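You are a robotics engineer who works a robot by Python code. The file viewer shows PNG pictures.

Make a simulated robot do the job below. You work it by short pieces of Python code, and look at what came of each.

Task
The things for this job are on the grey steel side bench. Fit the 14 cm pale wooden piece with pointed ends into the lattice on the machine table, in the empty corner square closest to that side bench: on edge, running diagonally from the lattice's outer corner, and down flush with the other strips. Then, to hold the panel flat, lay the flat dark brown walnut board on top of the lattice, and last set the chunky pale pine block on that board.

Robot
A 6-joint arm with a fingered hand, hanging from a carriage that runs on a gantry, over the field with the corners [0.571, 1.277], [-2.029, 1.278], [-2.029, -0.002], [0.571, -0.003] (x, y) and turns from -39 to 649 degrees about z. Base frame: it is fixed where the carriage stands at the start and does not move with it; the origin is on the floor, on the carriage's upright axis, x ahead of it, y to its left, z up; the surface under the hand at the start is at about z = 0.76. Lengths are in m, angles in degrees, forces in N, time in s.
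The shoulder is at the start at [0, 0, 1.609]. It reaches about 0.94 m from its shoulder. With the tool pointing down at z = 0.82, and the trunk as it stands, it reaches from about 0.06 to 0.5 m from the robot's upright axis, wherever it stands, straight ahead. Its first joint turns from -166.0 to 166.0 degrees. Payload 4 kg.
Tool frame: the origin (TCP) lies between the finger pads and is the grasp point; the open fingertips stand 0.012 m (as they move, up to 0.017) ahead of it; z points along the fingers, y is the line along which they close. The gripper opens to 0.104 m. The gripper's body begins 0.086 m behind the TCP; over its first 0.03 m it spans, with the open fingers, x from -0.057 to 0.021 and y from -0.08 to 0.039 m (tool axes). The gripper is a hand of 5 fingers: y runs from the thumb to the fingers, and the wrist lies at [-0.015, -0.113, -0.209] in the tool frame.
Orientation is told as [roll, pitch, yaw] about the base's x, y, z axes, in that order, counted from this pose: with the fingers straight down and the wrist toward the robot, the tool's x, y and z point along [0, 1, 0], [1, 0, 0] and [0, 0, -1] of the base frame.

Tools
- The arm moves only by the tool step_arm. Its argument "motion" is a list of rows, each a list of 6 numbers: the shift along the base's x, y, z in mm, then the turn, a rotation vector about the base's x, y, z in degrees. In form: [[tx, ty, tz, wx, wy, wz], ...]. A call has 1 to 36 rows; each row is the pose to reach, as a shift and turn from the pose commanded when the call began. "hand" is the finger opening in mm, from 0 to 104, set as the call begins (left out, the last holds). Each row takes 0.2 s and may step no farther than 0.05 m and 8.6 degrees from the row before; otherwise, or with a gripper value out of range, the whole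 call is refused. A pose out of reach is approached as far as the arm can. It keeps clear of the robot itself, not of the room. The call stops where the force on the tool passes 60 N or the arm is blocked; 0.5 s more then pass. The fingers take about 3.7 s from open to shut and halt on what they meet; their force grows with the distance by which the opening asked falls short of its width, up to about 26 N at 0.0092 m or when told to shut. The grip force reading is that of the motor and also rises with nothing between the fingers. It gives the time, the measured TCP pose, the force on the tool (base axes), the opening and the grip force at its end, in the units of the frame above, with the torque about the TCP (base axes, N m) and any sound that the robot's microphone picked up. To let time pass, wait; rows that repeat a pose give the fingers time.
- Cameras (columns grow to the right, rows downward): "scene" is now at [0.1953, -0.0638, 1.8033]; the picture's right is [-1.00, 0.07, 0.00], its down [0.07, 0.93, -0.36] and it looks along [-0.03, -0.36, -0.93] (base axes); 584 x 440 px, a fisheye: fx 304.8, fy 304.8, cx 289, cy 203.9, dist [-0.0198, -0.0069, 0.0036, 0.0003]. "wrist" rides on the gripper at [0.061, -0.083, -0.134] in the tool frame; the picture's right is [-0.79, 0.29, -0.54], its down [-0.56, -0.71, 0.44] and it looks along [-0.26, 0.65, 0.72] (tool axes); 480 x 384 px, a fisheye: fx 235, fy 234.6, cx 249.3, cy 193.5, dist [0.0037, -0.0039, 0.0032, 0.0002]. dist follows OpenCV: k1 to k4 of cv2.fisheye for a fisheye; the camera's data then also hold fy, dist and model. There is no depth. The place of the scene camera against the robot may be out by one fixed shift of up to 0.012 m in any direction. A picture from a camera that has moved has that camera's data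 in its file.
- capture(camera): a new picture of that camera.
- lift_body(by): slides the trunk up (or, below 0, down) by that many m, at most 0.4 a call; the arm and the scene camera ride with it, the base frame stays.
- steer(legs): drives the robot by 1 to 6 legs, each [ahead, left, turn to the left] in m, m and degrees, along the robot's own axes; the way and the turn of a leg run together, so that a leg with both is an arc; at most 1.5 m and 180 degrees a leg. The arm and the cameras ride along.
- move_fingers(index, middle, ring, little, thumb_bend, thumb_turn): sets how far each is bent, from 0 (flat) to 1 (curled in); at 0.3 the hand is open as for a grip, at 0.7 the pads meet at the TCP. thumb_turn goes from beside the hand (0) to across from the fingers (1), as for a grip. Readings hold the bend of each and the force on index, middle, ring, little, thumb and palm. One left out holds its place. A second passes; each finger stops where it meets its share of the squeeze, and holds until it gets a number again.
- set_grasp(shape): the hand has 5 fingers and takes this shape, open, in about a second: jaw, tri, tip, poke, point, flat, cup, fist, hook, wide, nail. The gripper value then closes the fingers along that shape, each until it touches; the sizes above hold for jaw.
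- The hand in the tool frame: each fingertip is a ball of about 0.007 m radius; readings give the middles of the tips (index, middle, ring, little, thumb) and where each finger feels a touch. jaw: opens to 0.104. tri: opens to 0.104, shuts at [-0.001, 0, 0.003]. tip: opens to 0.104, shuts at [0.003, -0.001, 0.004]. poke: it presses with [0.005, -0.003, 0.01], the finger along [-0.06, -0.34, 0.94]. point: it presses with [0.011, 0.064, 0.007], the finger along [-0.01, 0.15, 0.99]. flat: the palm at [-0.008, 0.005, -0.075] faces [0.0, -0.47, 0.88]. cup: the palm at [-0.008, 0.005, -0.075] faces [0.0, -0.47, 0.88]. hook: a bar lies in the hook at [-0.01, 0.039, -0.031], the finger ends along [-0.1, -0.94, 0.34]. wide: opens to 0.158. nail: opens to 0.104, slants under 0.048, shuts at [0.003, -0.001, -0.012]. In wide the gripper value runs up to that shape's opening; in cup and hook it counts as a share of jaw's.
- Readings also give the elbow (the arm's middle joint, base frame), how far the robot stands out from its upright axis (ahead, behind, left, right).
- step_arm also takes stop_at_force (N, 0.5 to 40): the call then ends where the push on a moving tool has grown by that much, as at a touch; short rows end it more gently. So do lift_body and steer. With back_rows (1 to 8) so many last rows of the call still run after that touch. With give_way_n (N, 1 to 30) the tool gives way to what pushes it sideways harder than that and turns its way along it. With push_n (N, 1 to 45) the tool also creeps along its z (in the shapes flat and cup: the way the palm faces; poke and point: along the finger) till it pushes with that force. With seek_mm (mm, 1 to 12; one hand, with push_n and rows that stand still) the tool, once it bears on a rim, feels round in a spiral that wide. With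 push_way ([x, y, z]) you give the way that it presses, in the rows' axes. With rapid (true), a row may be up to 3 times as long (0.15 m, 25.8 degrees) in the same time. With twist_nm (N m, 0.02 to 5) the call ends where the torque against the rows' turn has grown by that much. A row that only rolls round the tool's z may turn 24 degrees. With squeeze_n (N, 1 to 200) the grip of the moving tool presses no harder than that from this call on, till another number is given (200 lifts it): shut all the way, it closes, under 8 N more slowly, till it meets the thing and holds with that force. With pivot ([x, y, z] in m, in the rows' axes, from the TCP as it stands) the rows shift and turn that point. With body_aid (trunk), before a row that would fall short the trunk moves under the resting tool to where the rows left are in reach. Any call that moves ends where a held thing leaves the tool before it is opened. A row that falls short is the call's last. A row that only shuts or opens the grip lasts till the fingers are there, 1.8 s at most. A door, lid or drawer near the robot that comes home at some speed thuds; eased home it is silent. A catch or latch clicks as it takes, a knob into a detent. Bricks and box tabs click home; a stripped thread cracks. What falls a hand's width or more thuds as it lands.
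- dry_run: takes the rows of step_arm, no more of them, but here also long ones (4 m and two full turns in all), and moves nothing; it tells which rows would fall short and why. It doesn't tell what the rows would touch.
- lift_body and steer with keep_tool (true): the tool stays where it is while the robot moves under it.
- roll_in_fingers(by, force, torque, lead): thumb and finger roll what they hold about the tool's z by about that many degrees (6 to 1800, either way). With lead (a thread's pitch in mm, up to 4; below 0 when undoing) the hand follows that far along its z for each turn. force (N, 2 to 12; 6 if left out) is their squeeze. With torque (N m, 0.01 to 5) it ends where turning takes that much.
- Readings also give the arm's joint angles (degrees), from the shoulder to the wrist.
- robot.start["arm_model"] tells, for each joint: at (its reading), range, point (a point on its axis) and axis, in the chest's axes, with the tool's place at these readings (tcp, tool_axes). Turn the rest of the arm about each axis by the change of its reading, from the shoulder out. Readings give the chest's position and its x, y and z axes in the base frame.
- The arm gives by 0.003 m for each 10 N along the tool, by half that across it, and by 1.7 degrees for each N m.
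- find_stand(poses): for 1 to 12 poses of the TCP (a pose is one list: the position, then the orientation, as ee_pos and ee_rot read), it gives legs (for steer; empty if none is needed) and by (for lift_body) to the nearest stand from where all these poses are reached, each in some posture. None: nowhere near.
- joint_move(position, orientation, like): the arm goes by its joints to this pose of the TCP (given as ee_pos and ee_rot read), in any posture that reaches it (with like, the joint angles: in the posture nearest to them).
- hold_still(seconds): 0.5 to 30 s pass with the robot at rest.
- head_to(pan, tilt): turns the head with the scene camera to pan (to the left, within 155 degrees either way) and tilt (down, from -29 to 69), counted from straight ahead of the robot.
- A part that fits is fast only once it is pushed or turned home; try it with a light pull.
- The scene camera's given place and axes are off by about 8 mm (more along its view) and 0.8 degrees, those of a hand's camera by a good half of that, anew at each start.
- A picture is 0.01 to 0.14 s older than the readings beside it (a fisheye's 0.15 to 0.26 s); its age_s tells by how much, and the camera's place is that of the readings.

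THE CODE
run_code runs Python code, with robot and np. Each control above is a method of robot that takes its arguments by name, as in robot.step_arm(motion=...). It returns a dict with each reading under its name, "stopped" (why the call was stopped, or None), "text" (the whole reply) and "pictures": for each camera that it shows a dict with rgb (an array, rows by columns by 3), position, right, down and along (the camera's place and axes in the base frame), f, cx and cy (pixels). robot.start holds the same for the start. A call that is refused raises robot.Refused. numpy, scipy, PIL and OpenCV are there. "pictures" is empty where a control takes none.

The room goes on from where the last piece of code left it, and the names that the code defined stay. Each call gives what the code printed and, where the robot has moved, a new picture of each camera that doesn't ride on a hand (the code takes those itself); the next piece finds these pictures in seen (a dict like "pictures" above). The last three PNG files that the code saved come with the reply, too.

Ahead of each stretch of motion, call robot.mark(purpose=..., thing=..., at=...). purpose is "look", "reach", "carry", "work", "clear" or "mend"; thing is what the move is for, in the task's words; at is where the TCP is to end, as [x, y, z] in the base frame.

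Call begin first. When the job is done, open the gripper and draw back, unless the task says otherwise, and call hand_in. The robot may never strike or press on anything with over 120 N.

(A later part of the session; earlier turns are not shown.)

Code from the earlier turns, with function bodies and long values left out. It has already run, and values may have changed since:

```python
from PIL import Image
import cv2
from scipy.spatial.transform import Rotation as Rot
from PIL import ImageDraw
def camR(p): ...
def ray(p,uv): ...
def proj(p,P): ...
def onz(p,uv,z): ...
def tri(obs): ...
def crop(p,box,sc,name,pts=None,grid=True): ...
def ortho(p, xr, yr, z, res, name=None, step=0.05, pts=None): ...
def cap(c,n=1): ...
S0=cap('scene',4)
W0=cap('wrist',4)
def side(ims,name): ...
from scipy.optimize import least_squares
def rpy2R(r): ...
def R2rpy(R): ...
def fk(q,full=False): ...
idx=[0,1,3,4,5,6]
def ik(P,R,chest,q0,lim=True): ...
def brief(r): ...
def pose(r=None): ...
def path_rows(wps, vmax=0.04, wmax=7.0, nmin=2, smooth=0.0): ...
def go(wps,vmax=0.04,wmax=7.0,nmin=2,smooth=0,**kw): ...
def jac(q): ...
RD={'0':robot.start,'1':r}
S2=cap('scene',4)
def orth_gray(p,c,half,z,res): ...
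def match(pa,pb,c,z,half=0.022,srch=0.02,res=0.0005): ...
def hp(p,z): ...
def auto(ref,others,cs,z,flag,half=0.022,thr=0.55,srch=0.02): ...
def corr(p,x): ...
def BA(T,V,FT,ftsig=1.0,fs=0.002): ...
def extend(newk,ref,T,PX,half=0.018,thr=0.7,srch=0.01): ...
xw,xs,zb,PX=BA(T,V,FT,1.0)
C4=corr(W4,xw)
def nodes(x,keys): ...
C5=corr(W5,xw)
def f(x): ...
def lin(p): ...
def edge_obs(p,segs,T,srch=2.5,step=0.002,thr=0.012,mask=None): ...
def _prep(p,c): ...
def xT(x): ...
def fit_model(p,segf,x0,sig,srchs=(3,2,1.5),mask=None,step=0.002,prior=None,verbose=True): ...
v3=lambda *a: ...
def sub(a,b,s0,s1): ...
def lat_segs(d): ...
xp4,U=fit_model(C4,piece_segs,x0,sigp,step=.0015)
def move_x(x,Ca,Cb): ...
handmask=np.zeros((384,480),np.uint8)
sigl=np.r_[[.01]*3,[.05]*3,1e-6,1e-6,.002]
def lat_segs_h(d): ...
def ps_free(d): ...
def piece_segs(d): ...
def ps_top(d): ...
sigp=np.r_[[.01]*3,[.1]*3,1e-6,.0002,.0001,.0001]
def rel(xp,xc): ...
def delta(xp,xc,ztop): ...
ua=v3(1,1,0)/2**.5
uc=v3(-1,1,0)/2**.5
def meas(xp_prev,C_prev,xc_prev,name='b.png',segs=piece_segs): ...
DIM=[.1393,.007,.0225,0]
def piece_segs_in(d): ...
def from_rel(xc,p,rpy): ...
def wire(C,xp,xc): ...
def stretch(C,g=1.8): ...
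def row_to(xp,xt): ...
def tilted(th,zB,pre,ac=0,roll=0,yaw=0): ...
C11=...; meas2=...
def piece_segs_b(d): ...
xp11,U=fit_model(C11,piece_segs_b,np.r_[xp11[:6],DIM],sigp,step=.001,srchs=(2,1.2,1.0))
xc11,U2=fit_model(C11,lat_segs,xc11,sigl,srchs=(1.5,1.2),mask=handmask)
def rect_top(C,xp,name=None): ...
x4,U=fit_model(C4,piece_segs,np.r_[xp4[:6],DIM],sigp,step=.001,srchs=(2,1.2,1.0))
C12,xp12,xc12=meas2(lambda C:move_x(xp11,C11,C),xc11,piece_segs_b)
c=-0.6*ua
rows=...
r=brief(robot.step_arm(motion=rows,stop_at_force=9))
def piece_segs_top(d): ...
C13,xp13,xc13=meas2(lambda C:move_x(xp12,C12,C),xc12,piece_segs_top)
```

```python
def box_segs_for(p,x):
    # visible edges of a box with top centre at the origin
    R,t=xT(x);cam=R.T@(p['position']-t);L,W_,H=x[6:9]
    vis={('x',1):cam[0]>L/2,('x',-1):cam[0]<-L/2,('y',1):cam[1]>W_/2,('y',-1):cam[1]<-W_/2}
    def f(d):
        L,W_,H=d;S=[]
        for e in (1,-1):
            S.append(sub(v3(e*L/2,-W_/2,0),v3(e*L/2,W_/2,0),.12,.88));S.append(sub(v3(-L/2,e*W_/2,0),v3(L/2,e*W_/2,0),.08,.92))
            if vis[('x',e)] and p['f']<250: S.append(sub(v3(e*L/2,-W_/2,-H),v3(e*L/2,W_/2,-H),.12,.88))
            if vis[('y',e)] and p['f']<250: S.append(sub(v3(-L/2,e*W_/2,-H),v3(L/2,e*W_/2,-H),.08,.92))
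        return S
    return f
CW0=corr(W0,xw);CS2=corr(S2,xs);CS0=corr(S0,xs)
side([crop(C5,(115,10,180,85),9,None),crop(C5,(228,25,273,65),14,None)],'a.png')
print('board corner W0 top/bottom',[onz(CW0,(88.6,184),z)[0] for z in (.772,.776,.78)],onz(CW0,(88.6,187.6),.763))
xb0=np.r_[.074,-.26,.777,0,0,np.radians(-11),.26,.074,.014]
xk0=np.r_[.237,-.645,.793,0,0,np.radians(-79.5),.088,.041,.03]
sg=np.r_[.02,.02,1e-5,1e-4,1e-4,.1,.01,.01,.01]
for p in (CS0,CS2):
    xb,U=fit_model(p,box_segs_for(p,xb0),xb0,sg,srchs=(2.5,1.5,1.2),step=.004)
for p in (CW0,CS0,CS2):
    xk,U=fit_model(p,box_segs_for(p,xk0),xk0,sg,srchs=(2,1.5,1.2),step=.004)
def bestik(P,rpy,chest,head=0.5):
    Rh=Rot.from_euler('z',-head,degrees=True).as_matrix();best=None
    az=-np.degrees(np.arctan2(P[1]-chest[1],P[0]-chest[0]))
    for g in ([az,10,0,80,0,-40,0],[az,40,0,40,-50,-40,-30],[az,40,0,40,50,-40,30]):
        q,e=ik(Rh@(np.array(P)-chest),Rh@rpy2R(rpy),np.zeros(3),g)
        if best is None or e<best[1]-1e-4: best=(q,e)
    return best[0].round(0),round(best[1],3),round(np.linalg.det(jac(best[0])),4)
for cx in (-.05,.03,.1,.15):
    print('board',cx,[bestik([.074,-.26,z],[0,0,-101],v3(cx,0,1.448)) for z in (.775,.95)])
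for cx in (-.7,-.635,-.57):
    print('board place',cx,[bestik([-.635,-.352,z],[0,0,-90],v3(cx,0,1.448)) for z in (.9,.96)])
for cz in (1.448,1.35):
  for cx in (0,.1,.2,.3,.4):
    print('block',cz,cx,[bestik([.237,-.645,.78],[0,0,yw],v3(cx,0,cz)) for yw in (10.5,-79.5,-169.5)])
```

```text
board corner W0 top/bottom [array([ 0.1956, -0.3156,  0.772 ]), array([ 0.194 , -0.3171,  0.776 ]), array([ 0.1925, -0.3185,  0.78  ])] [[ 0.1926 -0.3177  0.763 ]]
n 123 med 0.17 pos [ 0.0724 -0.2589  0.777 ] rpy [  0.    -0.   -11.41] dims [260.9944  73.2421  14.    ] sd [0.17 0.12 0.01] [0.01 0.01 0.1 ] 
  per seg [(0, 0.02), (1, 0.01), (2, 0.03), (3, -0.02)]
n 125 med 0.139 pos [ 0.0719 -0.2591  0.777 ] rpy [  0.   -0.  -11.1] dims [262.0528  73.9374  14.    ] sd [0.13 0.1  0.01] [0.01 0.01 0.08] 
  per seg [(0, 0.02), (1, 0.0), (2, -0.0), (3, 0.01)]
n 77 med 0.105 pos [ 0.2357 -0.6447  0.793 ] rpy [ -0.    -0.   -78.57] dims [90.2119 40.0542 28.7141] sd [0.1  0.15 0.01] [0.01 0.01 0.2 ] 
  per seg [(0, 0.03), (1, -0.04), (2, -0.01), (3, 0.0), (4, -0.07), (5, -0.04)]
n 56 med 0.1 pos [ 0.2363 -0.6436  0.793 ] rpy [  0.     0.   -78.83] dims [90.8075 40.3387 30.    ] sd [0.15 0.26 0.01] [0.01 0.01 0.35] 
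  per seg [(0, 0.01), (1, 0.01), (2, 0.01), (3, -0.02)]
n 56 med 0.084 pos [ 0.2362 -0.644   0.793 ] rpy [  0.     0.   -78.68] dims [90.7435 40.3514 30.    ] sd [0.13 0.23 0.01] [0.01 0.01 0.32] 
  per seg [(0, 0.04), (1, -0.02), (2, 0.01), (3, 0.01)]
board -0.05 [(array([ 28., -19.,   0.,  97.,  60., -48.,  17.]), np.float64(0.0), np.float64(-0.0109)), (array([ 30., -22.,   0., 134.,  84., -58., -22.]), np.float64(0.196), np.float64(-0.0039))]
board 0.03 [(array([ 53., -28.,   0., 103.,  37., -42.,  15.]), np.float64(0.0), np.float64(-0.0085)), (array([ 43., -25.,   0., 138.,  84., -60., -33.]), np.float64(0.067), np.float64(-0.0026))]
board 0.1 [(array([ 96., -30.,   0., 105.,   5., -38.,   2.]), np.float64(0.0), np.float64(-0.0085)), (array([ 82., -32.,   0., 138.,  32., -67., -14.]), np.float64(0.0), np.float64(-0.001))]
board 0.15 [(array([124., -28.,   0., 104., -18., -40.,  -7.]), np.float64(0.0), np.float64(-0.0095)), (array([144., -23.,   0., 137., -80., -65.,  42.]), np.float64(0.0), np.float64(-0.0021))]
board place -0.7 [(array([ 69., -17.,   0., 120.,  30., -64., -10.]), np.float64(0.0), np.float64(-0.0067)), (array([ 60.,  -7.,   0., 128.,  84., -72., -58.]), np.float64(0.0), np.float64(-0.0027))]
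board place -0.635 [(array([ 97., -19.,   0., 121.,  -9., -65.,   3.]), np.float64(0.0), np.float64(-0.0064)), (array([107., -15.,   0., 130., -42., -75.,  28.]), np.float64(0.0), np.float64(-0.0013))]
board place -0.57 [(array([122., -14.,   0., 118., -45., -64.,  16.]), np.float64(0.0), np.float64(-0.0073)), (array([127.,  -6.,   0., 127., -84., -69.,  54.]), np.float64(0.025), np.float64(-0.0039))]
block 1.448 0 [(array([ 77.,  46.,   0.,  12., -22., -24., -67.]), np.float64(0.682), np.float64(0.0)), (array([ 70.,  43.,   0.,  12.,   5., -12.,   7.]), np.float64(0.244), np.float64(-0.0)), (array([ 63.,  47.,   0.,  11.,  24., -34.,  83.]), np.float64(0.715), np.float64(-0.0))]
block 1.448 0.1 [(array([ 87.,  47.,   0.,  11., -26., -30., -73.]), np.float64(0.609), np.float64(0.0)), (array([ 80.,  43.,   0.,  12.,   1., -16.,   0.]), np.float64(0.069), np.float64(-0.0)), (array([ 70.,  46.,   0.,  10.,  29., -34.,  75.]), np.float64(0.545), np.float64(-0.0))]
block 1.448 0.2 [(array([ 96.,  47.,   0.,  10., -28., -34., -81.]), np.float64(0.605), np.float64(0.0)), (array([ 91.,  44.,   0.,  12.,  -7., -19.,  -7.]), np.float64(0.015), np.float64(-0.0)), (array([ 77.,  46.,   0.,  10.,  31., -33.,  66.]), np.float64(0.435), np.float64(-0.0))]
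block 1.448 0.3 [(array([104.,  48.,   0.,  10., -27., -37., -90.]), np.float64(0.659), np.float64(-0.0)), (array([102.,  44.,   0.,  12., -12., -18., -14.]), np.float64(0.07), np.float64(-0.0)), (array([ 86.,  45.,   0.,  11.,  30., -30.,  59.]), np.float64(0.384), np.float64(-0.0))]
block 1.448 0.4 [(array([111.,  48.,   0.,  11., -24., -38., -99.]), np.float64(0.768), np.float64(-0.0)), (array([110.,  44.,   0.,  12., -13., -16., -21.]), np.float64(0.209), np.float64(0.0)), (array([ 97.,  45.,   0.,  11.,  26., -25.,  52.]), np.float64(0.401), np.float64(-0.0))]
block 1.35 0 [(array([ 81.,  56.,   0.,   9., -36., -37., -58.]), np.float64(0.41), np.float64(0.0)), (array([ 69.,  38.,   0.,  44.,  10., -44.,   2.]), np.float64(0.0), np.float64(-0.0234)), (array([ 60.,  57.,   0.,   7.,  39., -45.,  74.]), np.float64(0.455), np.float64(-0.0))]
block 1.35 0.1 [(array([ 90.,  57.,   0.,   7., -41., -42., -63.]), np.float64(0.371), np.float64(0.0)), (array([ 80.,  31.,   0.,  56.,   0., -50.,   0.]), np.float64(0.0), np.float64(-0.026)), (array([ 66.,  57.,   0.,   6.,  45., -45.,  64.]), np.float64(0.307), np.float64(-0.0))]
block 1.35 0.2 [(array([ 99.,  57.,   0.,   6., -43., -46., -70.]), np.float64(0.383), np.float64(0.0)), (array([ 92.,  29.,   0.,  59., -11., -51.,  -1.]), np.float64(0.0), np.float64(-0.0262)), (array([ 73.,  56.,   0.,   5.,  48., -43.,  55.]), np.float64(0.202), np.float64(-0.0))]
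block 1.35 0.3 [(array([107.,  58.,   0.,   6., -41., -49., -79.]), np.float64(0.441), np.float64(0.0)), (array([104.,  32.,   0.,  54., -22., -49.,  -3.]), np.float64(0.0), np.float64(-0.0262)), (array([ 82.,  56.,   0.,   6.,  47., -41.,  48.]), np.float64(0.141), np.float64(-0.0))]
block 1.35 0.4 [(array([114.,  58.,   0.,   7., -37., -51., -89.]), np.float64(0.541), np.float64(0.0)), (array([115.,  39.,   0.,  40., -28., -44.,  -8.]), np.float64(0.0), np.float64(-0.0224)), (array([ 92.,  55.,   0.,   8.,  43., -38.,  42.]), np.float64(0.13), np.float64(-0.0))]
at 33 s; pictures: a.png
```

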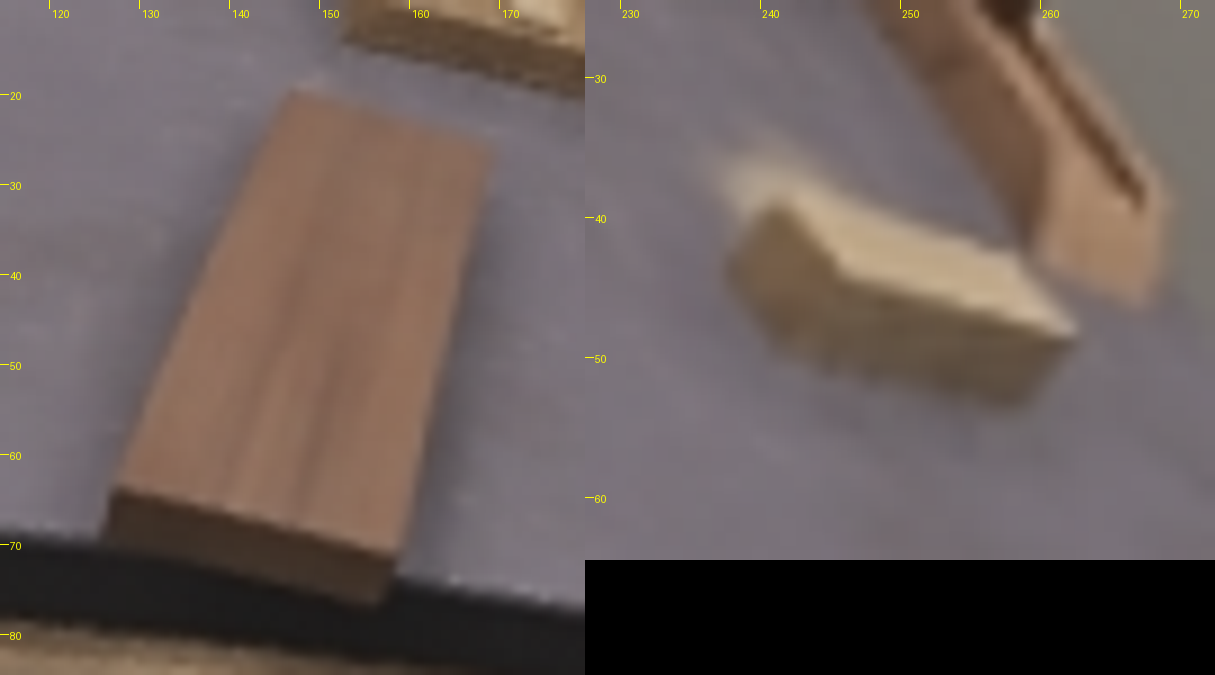

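```python
def fmt(b): return '%s e=%.3f d=%.4f'%(b[0][idx].astype(int).tolist(),b[1],b[2])
for cz in (1.448,1.52,1.58):
    for cx in (-.3,-.22,-.15):
        print('board',cz,cx,[fmt(bestik([.074,-.26,z],[0,0,-101],v3(cx,0,cz))) for z in (.772,.85,.94)])
robot.mark(purpose='clear',thing='14 cm pale wooden piece with pointed ends',at=[-.476,-.247,.955])
r=brief(robot.step_arm(motion=[[-.3,.3,1.2,0,0,0]]*4,hand=22))
P,_=pose()
r=go([([P[0],P[1],.91],r['ee_rot']),([P[0],P[1],.955],[0,0,-60])],vmax=.02,smooth=1);RD['14']=r
W14=cap('wrist',6);C14=corr(W14,xw);S14=cap('scene',4)
crop(C14,(100,140,380,370),5,'a.png')
```

```text
board 1.448 -0.3 ['[11, 18, 54, 68, -50, 28] e=0.000 d=-0.0217', '[11, 15, 75, 84, -53, 5] e=0.074 d=-0.0223', '[37, 15, 97, -83, -115, 141] e=0.142 d=0.0158']
board 1.448 -0.22 ['[14, 5, 72, 72, -51, 20] e=0.000 d=-0.0195', '[14, 2, 93, 84, -54, 0] e=0.104 d=-0.0170', '[44, 5, 112, -83, -115, 133] e=0.101 d=0.0148']
board 1.448 -0.15 ['[17, -5, 84, 71, -51, 18] e=0.000 d=-0.0159', '[17, -7, 103, 84, -54, -3] e=0.079 d=-0.0129', '[52, -3, 120, -84, -115, 127] e=0.049 d=0.0129']
board 1.52 -0.3 ['[13, 26, 25, 49, -38, 53] e=0.000 d=-0.0109', '[11, 18, 56, 70, -50, 26] e=0.000 d=-0.0219', '[11, 12, 82, 84, -54, 2] e=0.135 d=-0.0215']
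board 1.52 -0.22 ['[15, 8, 53, 55, -43, 41] e=0.000 d=-0.0185', '[13, 5, 74, 74, -51, 18] e=0.000 d=-0.0195', '[14, 0, 98, 84, -54, -2] e=0.152 d=-0.0158']
board 1.52 -0.15 ['[19, -3, 67, 55, -43, 36] e=0.000 d=-0.0171', '[17, -5, 85, 72, -51, 16] e=0.000 d=-0.0158', '[18, -9, 107, 84, -55, -5] e=0.123 d=-0.0117']
board 1.58 -0.3 ['[20, 28, 11, 32, -22, 64] e=0.201 d=-0.0000', '[12, 22, 36, 54, -42, 46] e=0.000 d=-0.0164', '[11, 17, 62, 78, -52, 17] e=0.000 d=-0.0226']
board 1.58 -0.22 ['[17, 21, 17, 42, -26, 61] e=0.000 d=-0.0039', '[15, 7, 59, 59, -46, 36] e=0.000 d=-0.0193', '[13, 5, 80, 82, -53, 8] e=0.000 d=-0.0191']
board 1.58 -0.15 ['[21, 4, 45, 45, -32, 50] e=0.000 d=-0.0139', '[19, -4, 72, 58, -45, 32] e=0.000 d=-0.0170', '[16, -5, 91, 81, -53, 6] e=0.000 d=-0.0151']
stopped None | t 34.4 | ee_pos [-0.476, -0.2455, 0.8789] | ee_rot [8.7, -4.2, -42.1] | force [-0.2, -0.7, 1.0] | wrist_torque [0.01, -0.01, 0.03] | width 0.022 | grip_force 0.1 | finger forces [0.0, 0.0, 0.0, 0.0, 0.0, 0.0] | joint angles [42.2, -7.8, 0.0, 104.8, -11.7, -54.9, 15.2] | robot x, y, heading [-0.8449, -0.0052, 0.5] | chest position [-0.8457, 0.0012, 1.4481] | mean force [0.32, 0.16, 0.51] | joints allow a turn about the tool's z of [50.0, -50.0] | 
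stopped None | t 36.5 | ee_pos [-0.4766, -0.2457, 0.9514] | ee_rot [0.6, -0.6, -58.6] | force [-0.5, 0.2, 0.9] | wrist_torque [0.01, 0.01, 0.01] | width 0.0231 | grip_force 0.0 | finger forces [0.1, 0.0, 0.2, 0.1, 0.0, 0.0] | joint angles [15.1, 6.4, 0.0, 110.0, 83.7, -65.3, -45.6] | robot x, y, heading [-0.8449, -0.0052, 0.5] | chest position [-0.8458, 0.0012, 1.4481] | out of reach, approached as far as the arm can row 7 (row 7: joint 4 at its end (1 is at the shoulder); short by 0.003 m and 1.0 degrees) | joints allow a turn about the tool's z of [0.0, -10.0] |
at 37 s; pictures: scene, a.png
```

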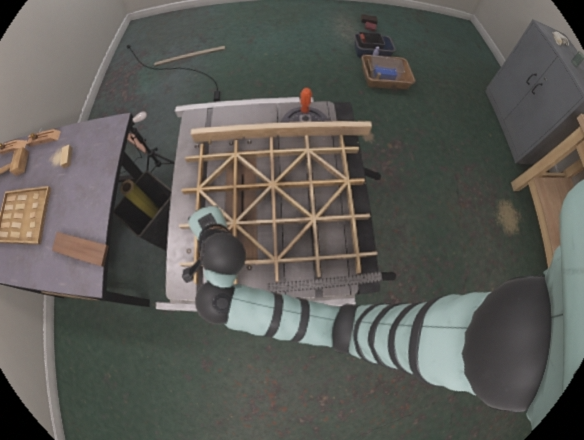

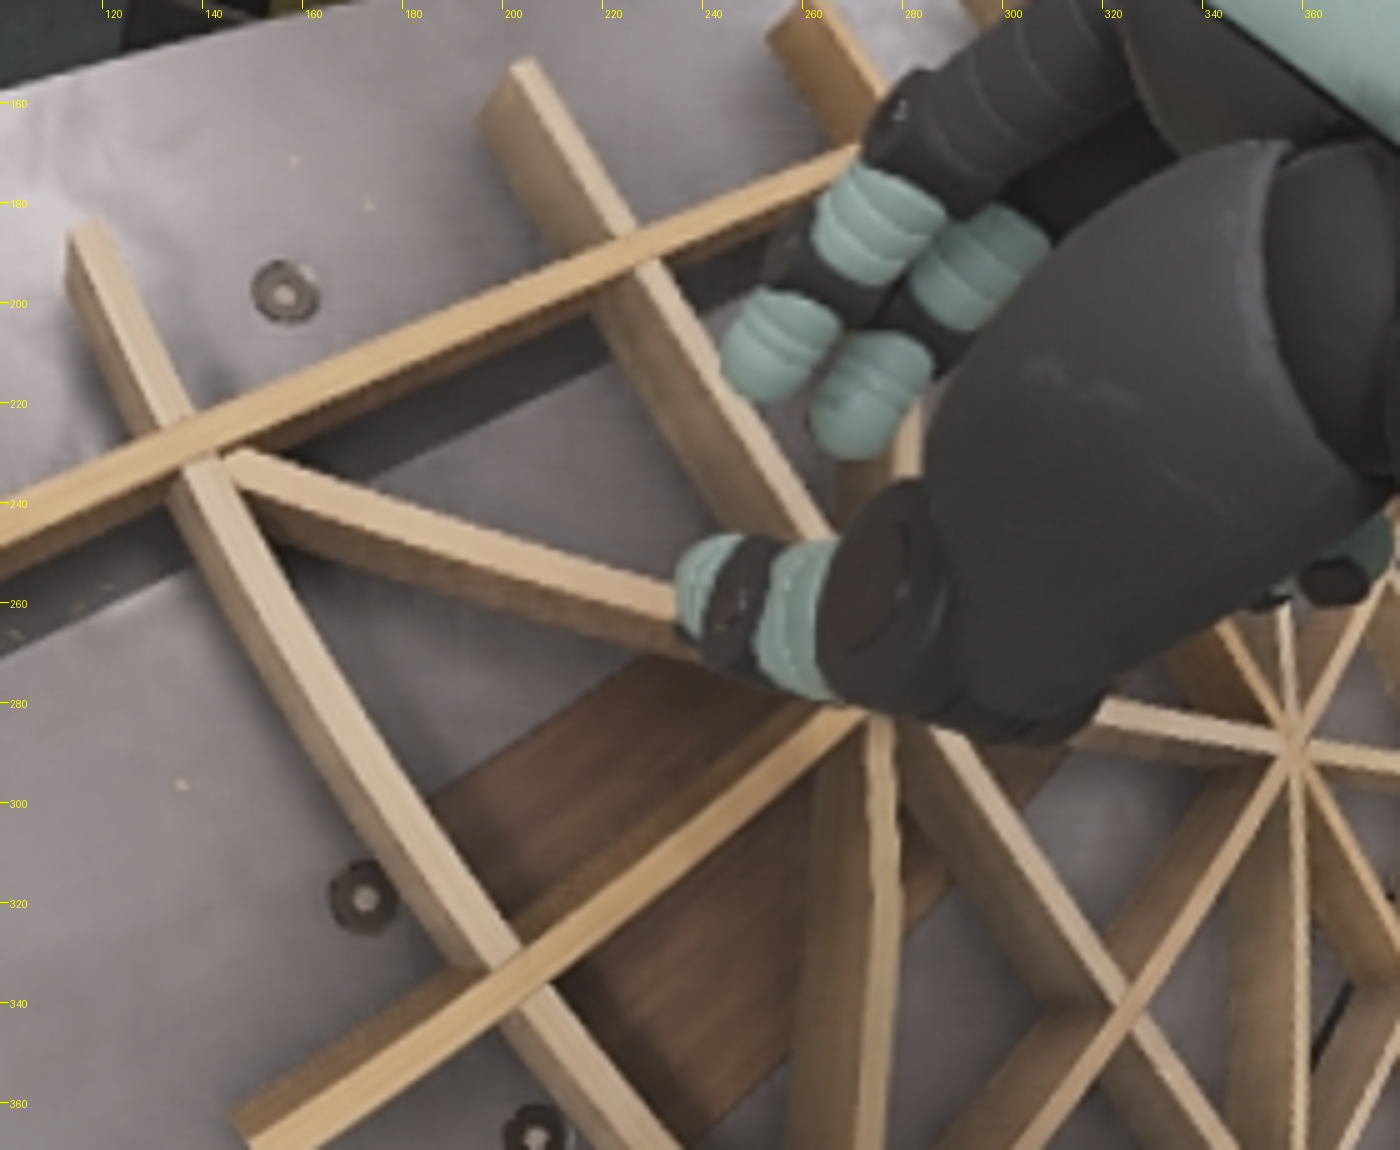

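```python
xc14,_=fit_model(C14,lat_segs,xc13,sigl,srchs=(3,2,1.5,1.2),mask=handmask)
side([ortho(C,(x[0]-.08,x[0]+.08),(x[1]-.08,x[1]+.08),x[2],0.00025,None,0.02,pts=[x[:2]+k*np.array([1,1]) for k in np.linspace(-.049,.049,9)]) for C,x in ((C13,xc13),(C14,xc14))],'a.png')
robot.mark(purpose='reach',thing='flat dark brown walnut board',at=[.072,-.259,.775])
r=brief(robot.steer(legs=[[0.56,0,0]]));RD['15']=r
W15=cap('wrist',4);C15=corr(W15,xw);S15=cap('scene',4)
crop(C15,(0,0,480,384),3,'b.png')
ortho(corr(S15,xs),(-0.95,-0.25),(-0.7,-0.05),0.887,0.0008,'c.png',0.1)
```

```text
n 567 med 0.089 pos [-0.4742 -0.2466  0.8867] rpy [0.08 0.52 0.12] dims [105.5001 105.4999   7.013 ] sd [0.02 0.02 0.05] [0.03 0.02 0.01] 
  per seg [(0, 0.14), (1, -0.01), (2, 0.01), (3, -0.14), (4, 0.14), (5, -0.14), (6, 0.15), (7, -0.13), (8, -0.16), (9, 0.0), (10, 0.12), (11, -0.04), (12, -0.06), (13, 0.11), (14, 0.08), (15, 0.24), (16, 0.04), (17, -0.06), (19, 0.04), (20, -0.11), (21, -0.01), (22, -0.14), (23, 0.04)]
stopped None | t 39.8 | ee_pos [0.0903, -0.2407, 0.9502] | ee_rot [0.4, -0.4, -58.3] | force [-0.8, -0.1, 0.3] | wrist_torque [0.0, 0.0, 0.03] | width 0.0231 | grip_force 0.2 | finger forces [0.0, 0.1, 0.1, 0.1, 0.1, 0.0] | joint angles [15.1, 6.5, 0.0, 109.9, 83.9, -65.2, -45.8] | robot x, y, heading [-0.2788, 0.0071, 0.4] | chest position [-0.2783, 0.0062, 1.4492] |
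at 40 s; pictures: scene, a.png, b.png, c.png
```

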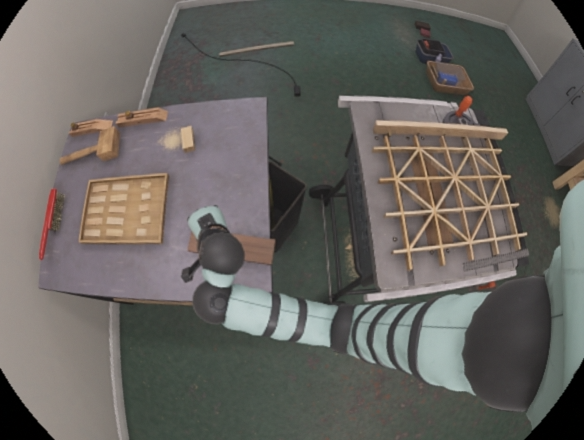

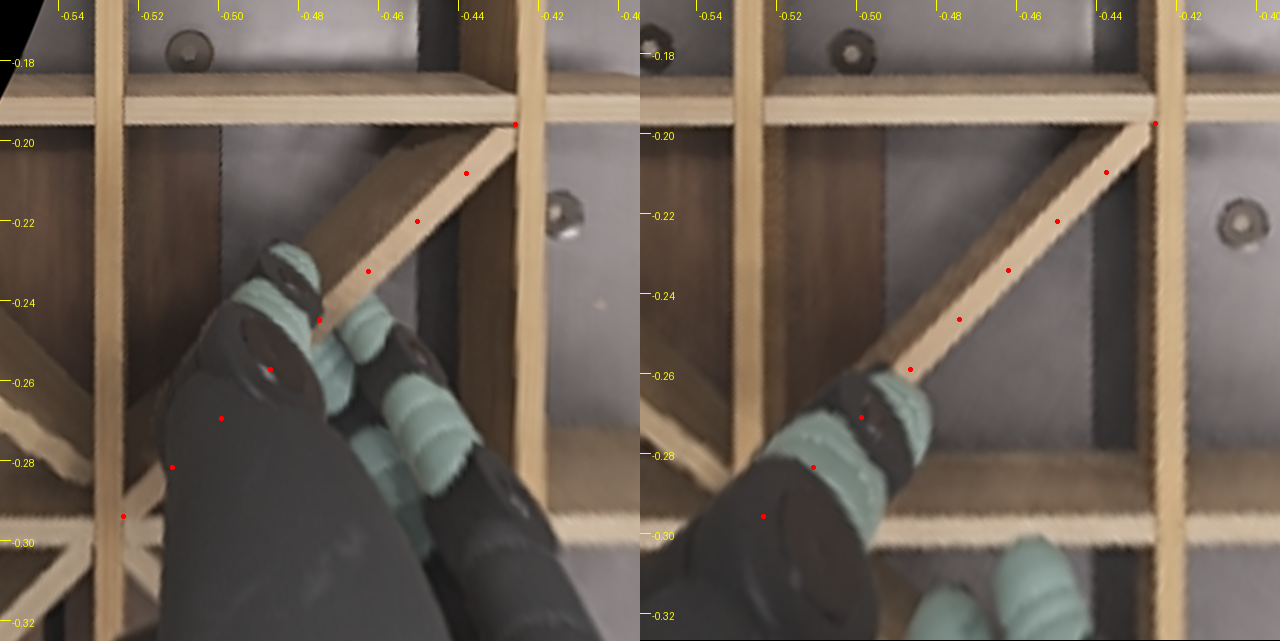

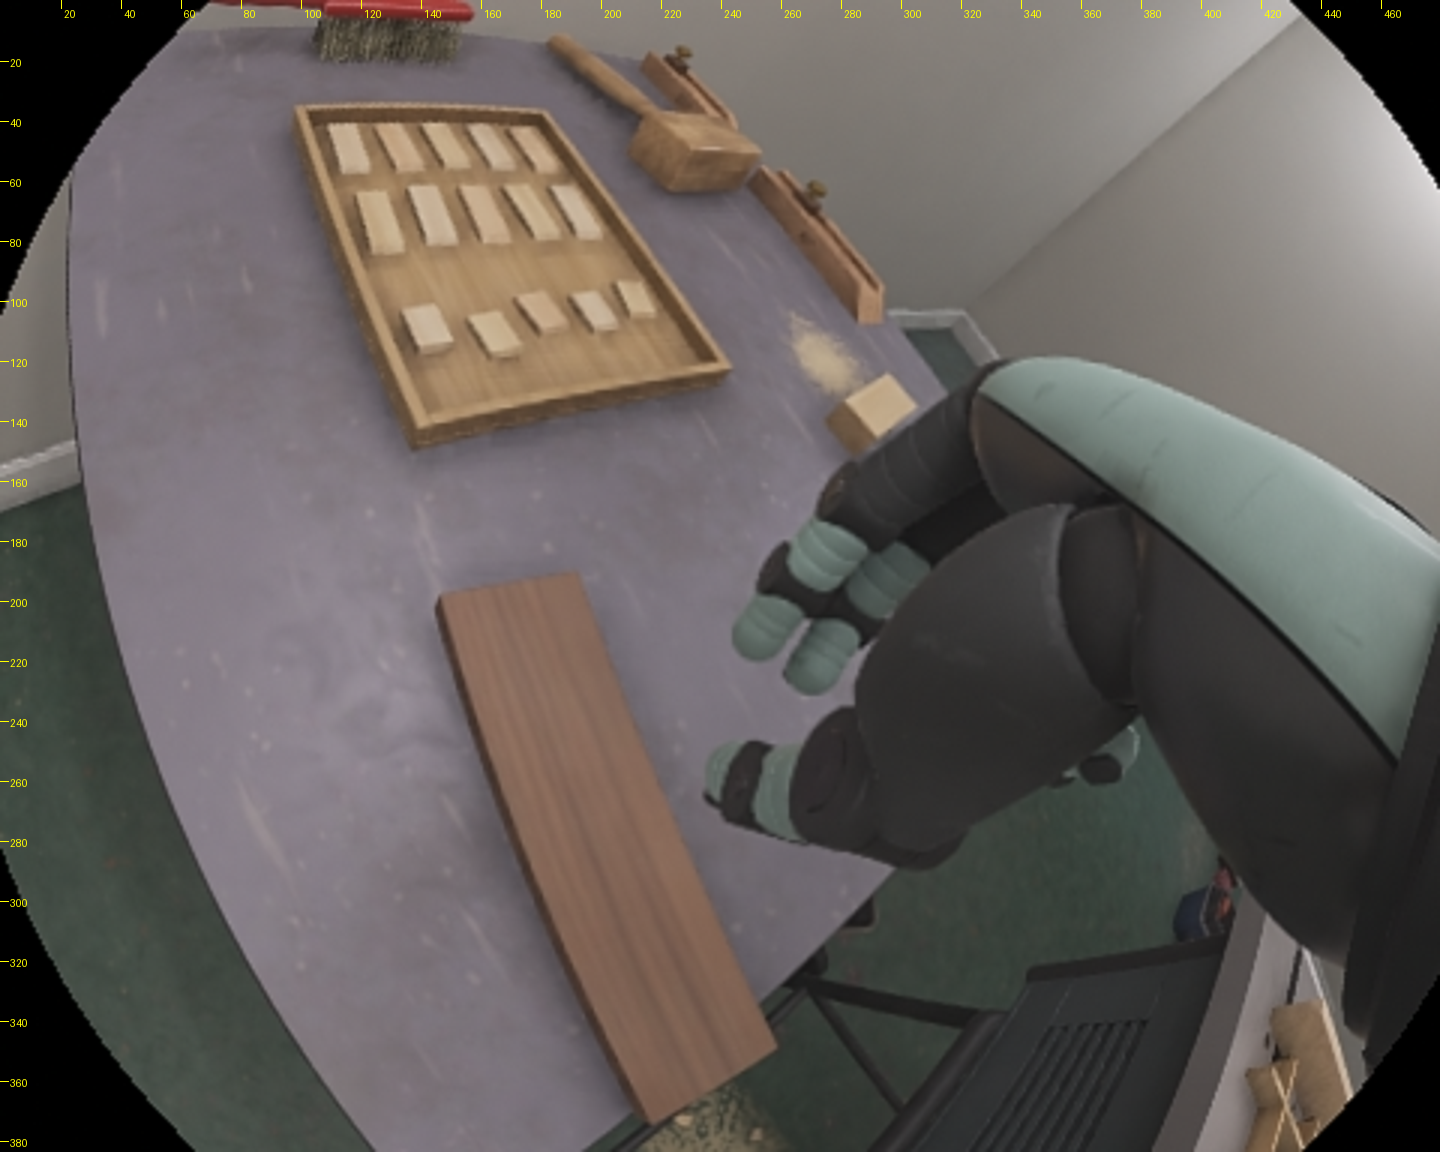

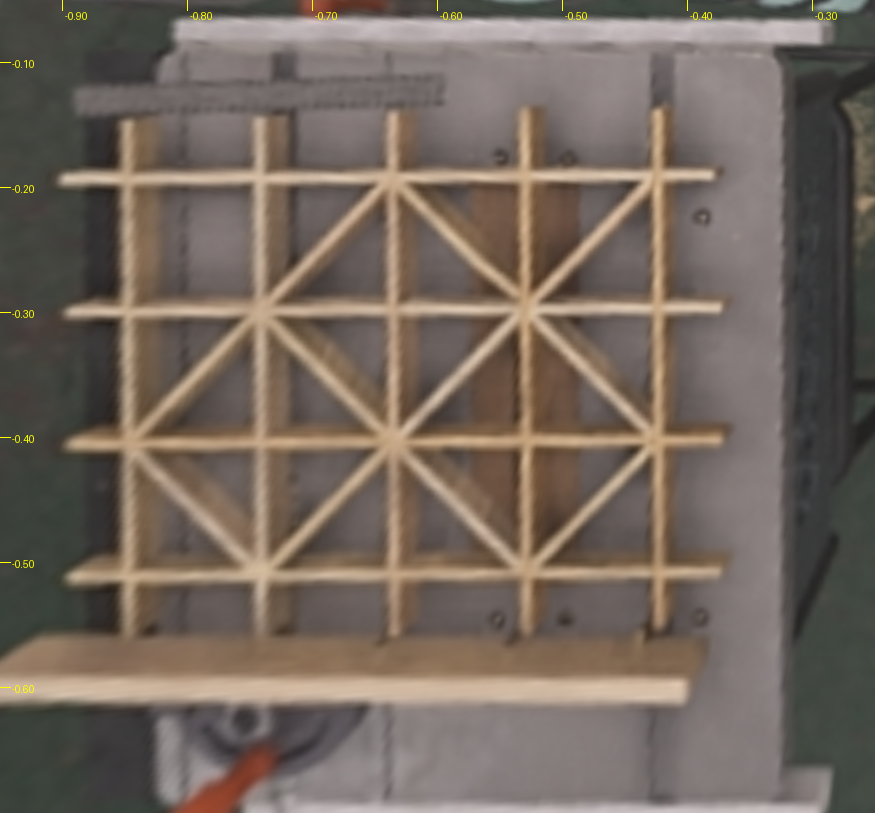

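```python
cs=onz(C15,[(146.5,197.8),(192.7,190.7),(258.7,348.5),(216.5,374.8)],.776);print(cs,cs.mean(0))
xb0=np.r_[cs.mean(0),0,0,np.radians(-11),.26,.073,.015]
xb,U=fit_model(C15,box_segs_for(C15,xb0),xb0,sg,srchs=(2,1.3,1.0),step=.004)
bc=xb[:3];byaw=np.degrees(xb[5])-90
wps=[([bc[0]+.008,bc[1]+.008,.885],[0,0,-72]),([bc[0],bc[1],.807],[0,0,byaw])]
dr=robot.dry_run(motion=path_rows(wps,nmin=12,smooth=1));print(dr['text'])
if dr['text'].startswith('every'):
    r=go(wps,nmin=12,smooth=1,hand=98);RD['16']=r;print(r['fingertips'])
    W16=cap('wrist',4);C16=corr(W16,xw)
    def boxpts(x):
        R,t=xT(x);L,W_,H=x[6:9];return np.array([[a*L/2,b*W_/2,-c*H] for a in (1,0,-1) for b in (1,-1) for c in (0,1)])@R.T+t
    crop(C16,(0,0,480,384),3,'b.png',pts=proj(C16,boxpts(xb)))
```

```text
[[ 0.207  -0.2495  0.776 ]
 [ 0.1917 -0.3233  0.776 ]
 [-0.0646 -0.273   0.776 ]
 [-0.0506 -0.1982  0.776 ]] [ 0.0709 -0.261   0.776 ]
n 192 med 0.082 pos [ 0.0714 -0.2609  0.776 ] rpy [ -0.    -0.   -10.97] dims [263.4954  75.1837   0.0036] sd [0.07 0.04 0.01] [0.01 0.01 0.02] 
  per seg [(0, -0.01), (1, 0.0), (2, -0.0), (3, 0.04), (4, 0.0)]
every row is in reach
fingertips at the last pose, as now bent (base frame): [[0.075, -0.28, 0.804], [0.059, -0.277, 0.805], [0.048, -0.249, 0.864], [0.032, -0.244, 0.87], [0.076, -0.243, 0.805]]
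stopped None | t 42.6 | ee_pos [0.0728, -0.261, 0.8094] | ee_rot [0.0, 0.1, -101.1] | force [-0.2, 0.3, 0.0] | wrist_torque [0.0, -0.02, -0.02] | width 0.0942 | grip_force 0.1 | finger forces [0.0, 0.0, 0.1, 0.1, 0.0, 0.0] | joint angles [12.3, 14.0, 0.0, 67.5, 78.3, -52.2, 13.9] | robot x, y, heading [-0.2784, 0.0071, 0.4] | chest position [-0.277, 0.005, 1.4491] | joints allow a turn about the tool's z of [10.0, -170.0] | 
[[0.0112, 0.0562, 0.0039], [-0.0102, 0.056, 0.0041], [-0.0257, -0.007, -0.0564], [-0.0416, -0.0095, -0.0623], [-0.0012, -0.0563, 0.0016]]
at 43 s; pictures: scene, b.png
```

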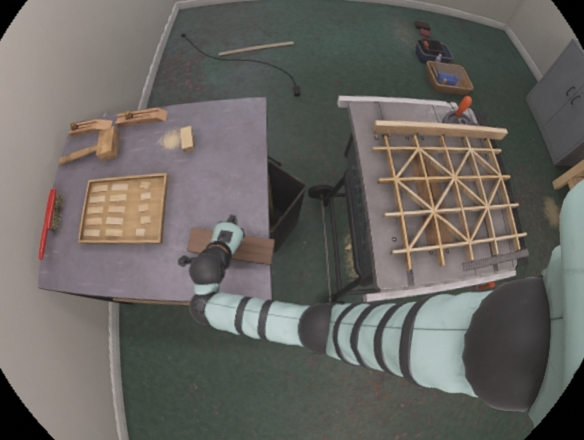

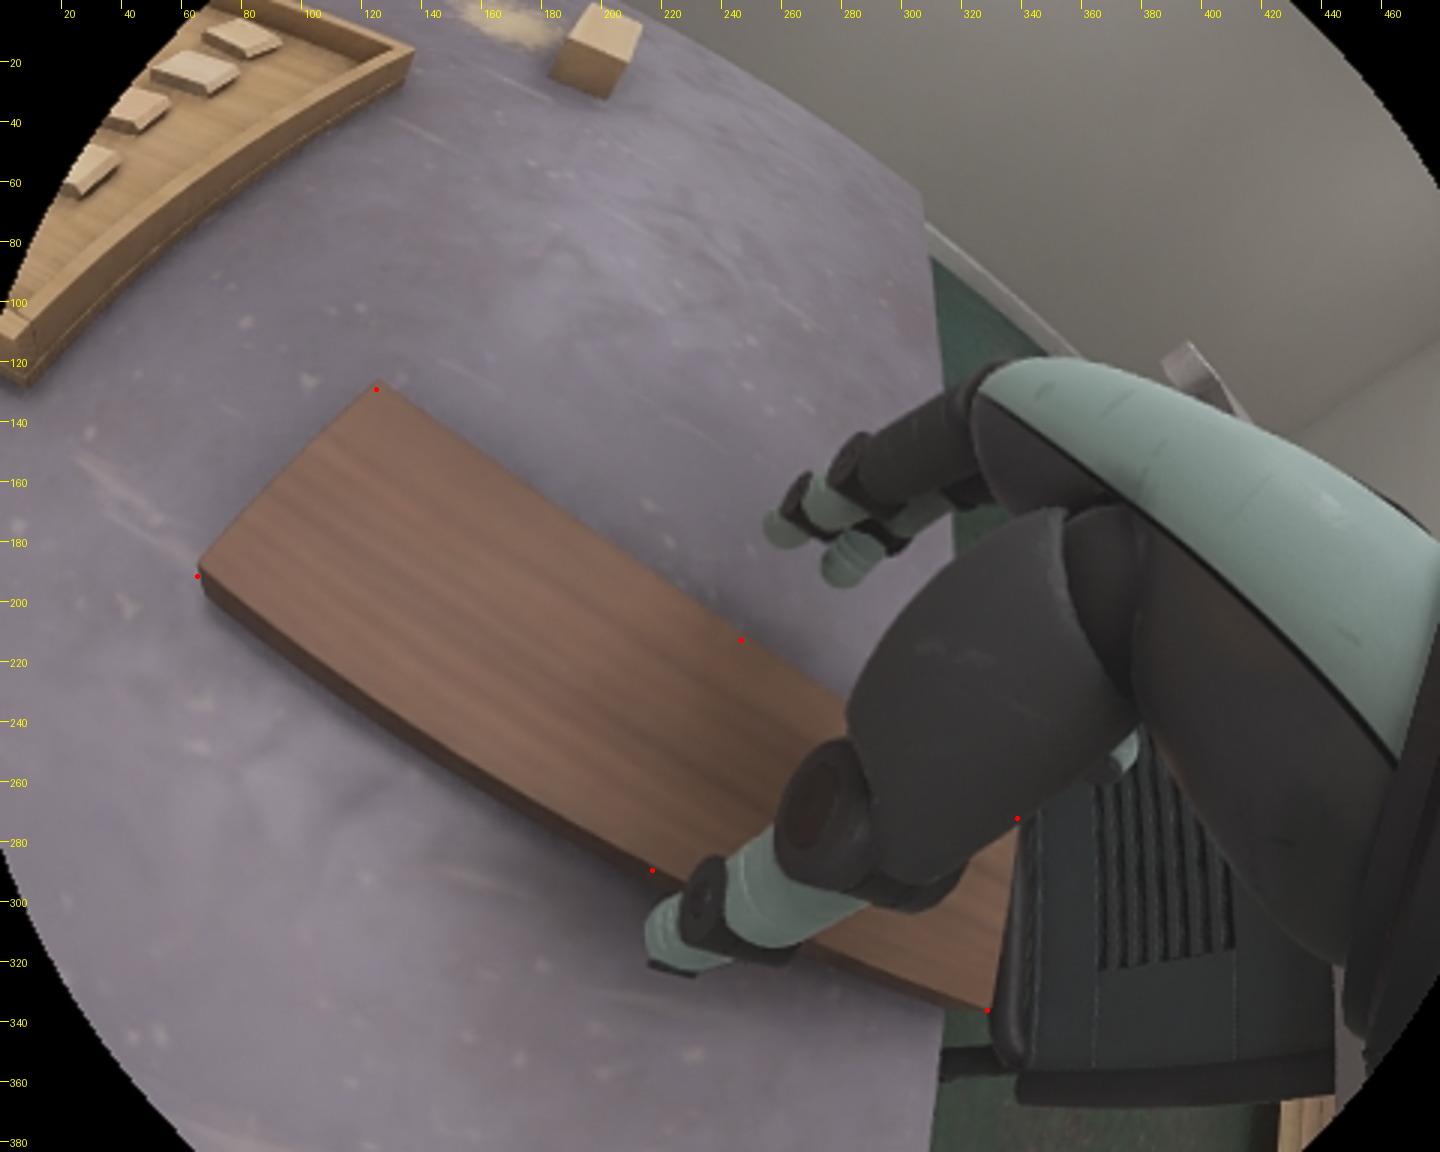

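```python
for a,b in (((146.5,197.8),(65.3,187.5)),((192.7,190.7),(125.8,125.3)),((216.5,374.8),(329.3,336.3))):
    print(*tri([(C15,a),(C16,b)]))
hm2=np.zeros((384,480),np.uint8)
cv2.fillPoly(hm2,[np.array([(250,165),(285,138),(335,115),(480,150),(480,384),(420,330),(385,265),(335,280),(320,305),(290,308),(265,326),(210,330),(210,295),(250,270),(260,245),(277,235),(275,200)])],1)
def f(x): return (proj(C16,boxpts(np.r_[x,.26,.074,.018])[[0,2,8,10]])-[(65.3,187.5),(125.8,125.3),(329.3,336.3),(339.5,271.5)]).ravel()
s_=least_squares(lambda x:np.r_[f(x),x[3:5]*100],xb[:6]);print(s_.x,s_.fun)
xb0=np.r_[s_.x,.26,.074,.018]
xb2,U=fit_model(C16,box_segs_for(C16,xb0),xb0,np.r_[.02,.02,.02,.005,.005,.1,1e-6,.01,.01],srchs=(2,1.3,1.0),step=.004,mask=hm2)
crop(C16,(50,110,350,350),4,'b.png',pts=U)
```

```text
[ 0.1202 -0.1606  1.0177] [array([ 2.8, -0.8]), array([1106.7,   46.5])]
[ 0.1898 -0.3163  0.7884] [array([-0.3, -1.2]), array([1.5, 1.5])]
[-0.0503 -0.1984  0.7768] [array([ 0.3, -0.1]), array([-0.1,  0.3])]
[ 0.0734 -0.261   0.7805 -0.0028 -0.0022 -0.1984] [-0.1286 -0.3035 -0.056   0.4023  0.1583 -0.3943  0.0542  0.3812 -0.2817
 -0.2221]
n 143 med 0.09 pos [ 0.0737 -0.2609  0.7807] rpy [  0.1   -0.13 -11.38] dims [260.      74.6441  17.948 ] sd [0.16 0.14 0.15] [0.22 0.12 0.04] 
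  per seg [(0, 0.0), (1, 0.0), (2, -0.02), (3, 0.02), (4, -0.01)]
at 43 s; pictures: b.png
```

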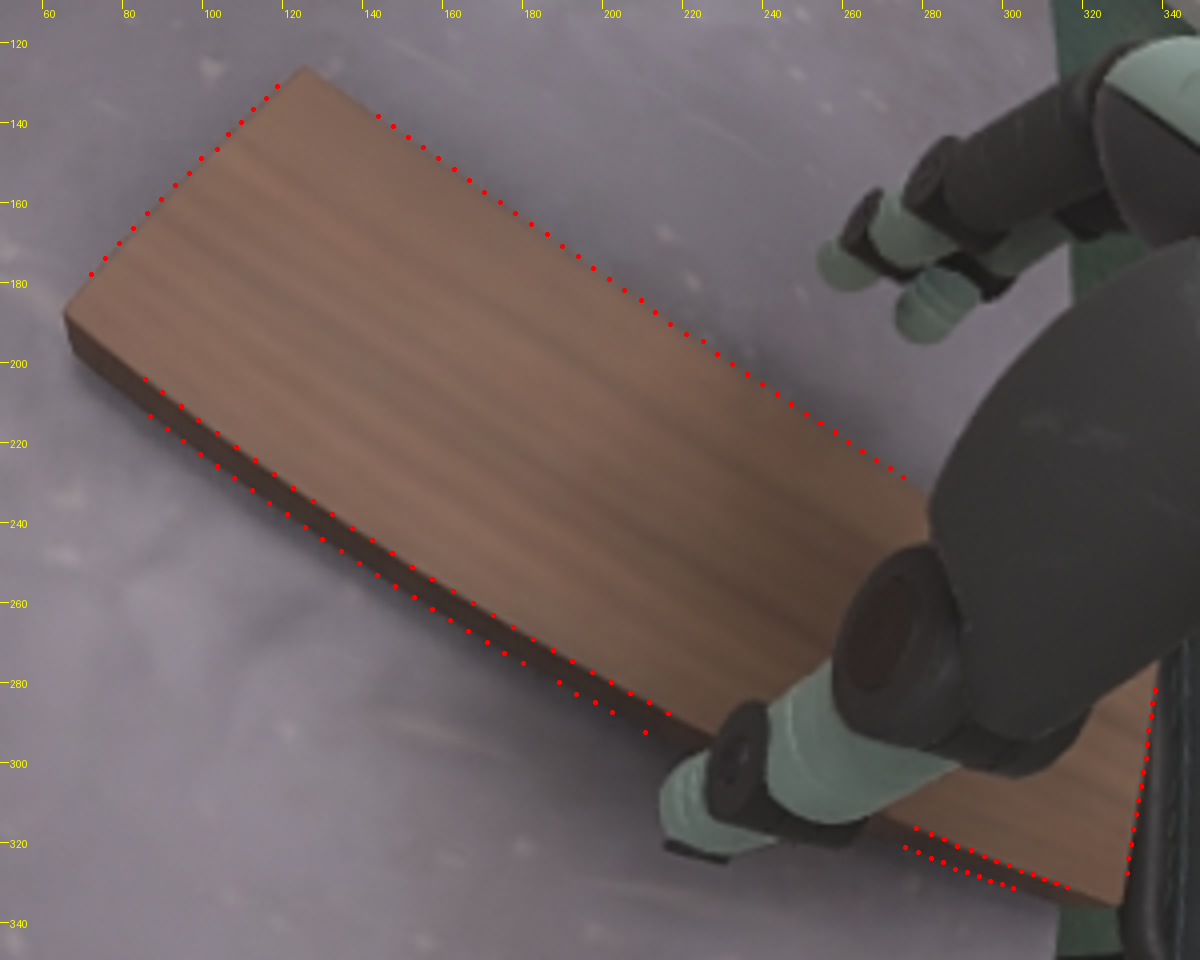

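```python
robot.mark(purpose='reach',thing='flat dark brown walnut board',at=[.0735,-.261,.776])
rows=[[0.7*u,0,-33*u,0,0,-0.3*u] for u in (.15,.4,.68,.9,1)]
r=brief(robot.step_arm(motion=rows,stop_at_force=6))
r=brief(robot.step_arm(motion=[[0]*6],hand=0,squeeze_n=18));RD['17']=r;print(r['fingertips'])
W17=cap('wrist',3);C17=corr(W17,xw)
crop(C17,(40,70,400,360),4,'b.png',pts=proj(C17,boxpts(xb2)))
```

```text
stopped None | t 44.5 | ee_pos [0.0729, -0.2609, 0.7736] | ee_rot [0.0, 0.0, -101.5] | force [0.4, 0.0, 0.4] | wrist_torque [0.02, 0.03, -0.02] | width 0.0942 | grip_force 0.1 | finger forces [0.1, 0.0, 0.0, 0.0, 0.1, 0.0] | joint angles [12.7, 14.2, 0.0, 60.2, 69.8, -50.2, 24.8] | robot x, y, heading [-0.2785, 0.0071, 0.4] | chest position [-0.2772, 0.005, 1.4491] | joints allow a turn about the tool's z of [40.0, -160.0] | 
stopped None | t 46.5 | ee_pos [0.0731, -0.2609, 0.7737] | ee_rot [0.0, 0.0, -101.6] | force [-0.4, 0.3, -0.6] | wrist_torque [-0.04, -0.02, -0.03] | width 0.0695 | grip_force 18.3 | finger forces [8.2, 9.2, 0.0, 0.1, 17.1, 0.0] | joint angles [12.7, 14.3, 0.0, 60.1, 69.8, -50.2, 24.8] | robot x, y, heading [-0.2785, 0.0071, 0.4] | chest position [-0.2772, 0.005, 1.4491] | mean force [0.15, -0.01, 0.2] | touch [[0.0092, 0.0366, 0.0038], [-0.0091, 0.0382, 0.0048], None, None, [0.0001, -0.0374, 0.0035]] | joints allow a turn about the tool's z of [40.0, -160.0] | 
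[[0.0088, 0.0424, 0.0037], [-0.01, 0.0422, 0.0042], [-0.0257, -0.0064, -0.0621], [-0.0418, -0.0085, -0.0672], [-0.0008, -0.0437, 0.0027]]
at 46 s; pictures: scene, b.png
```

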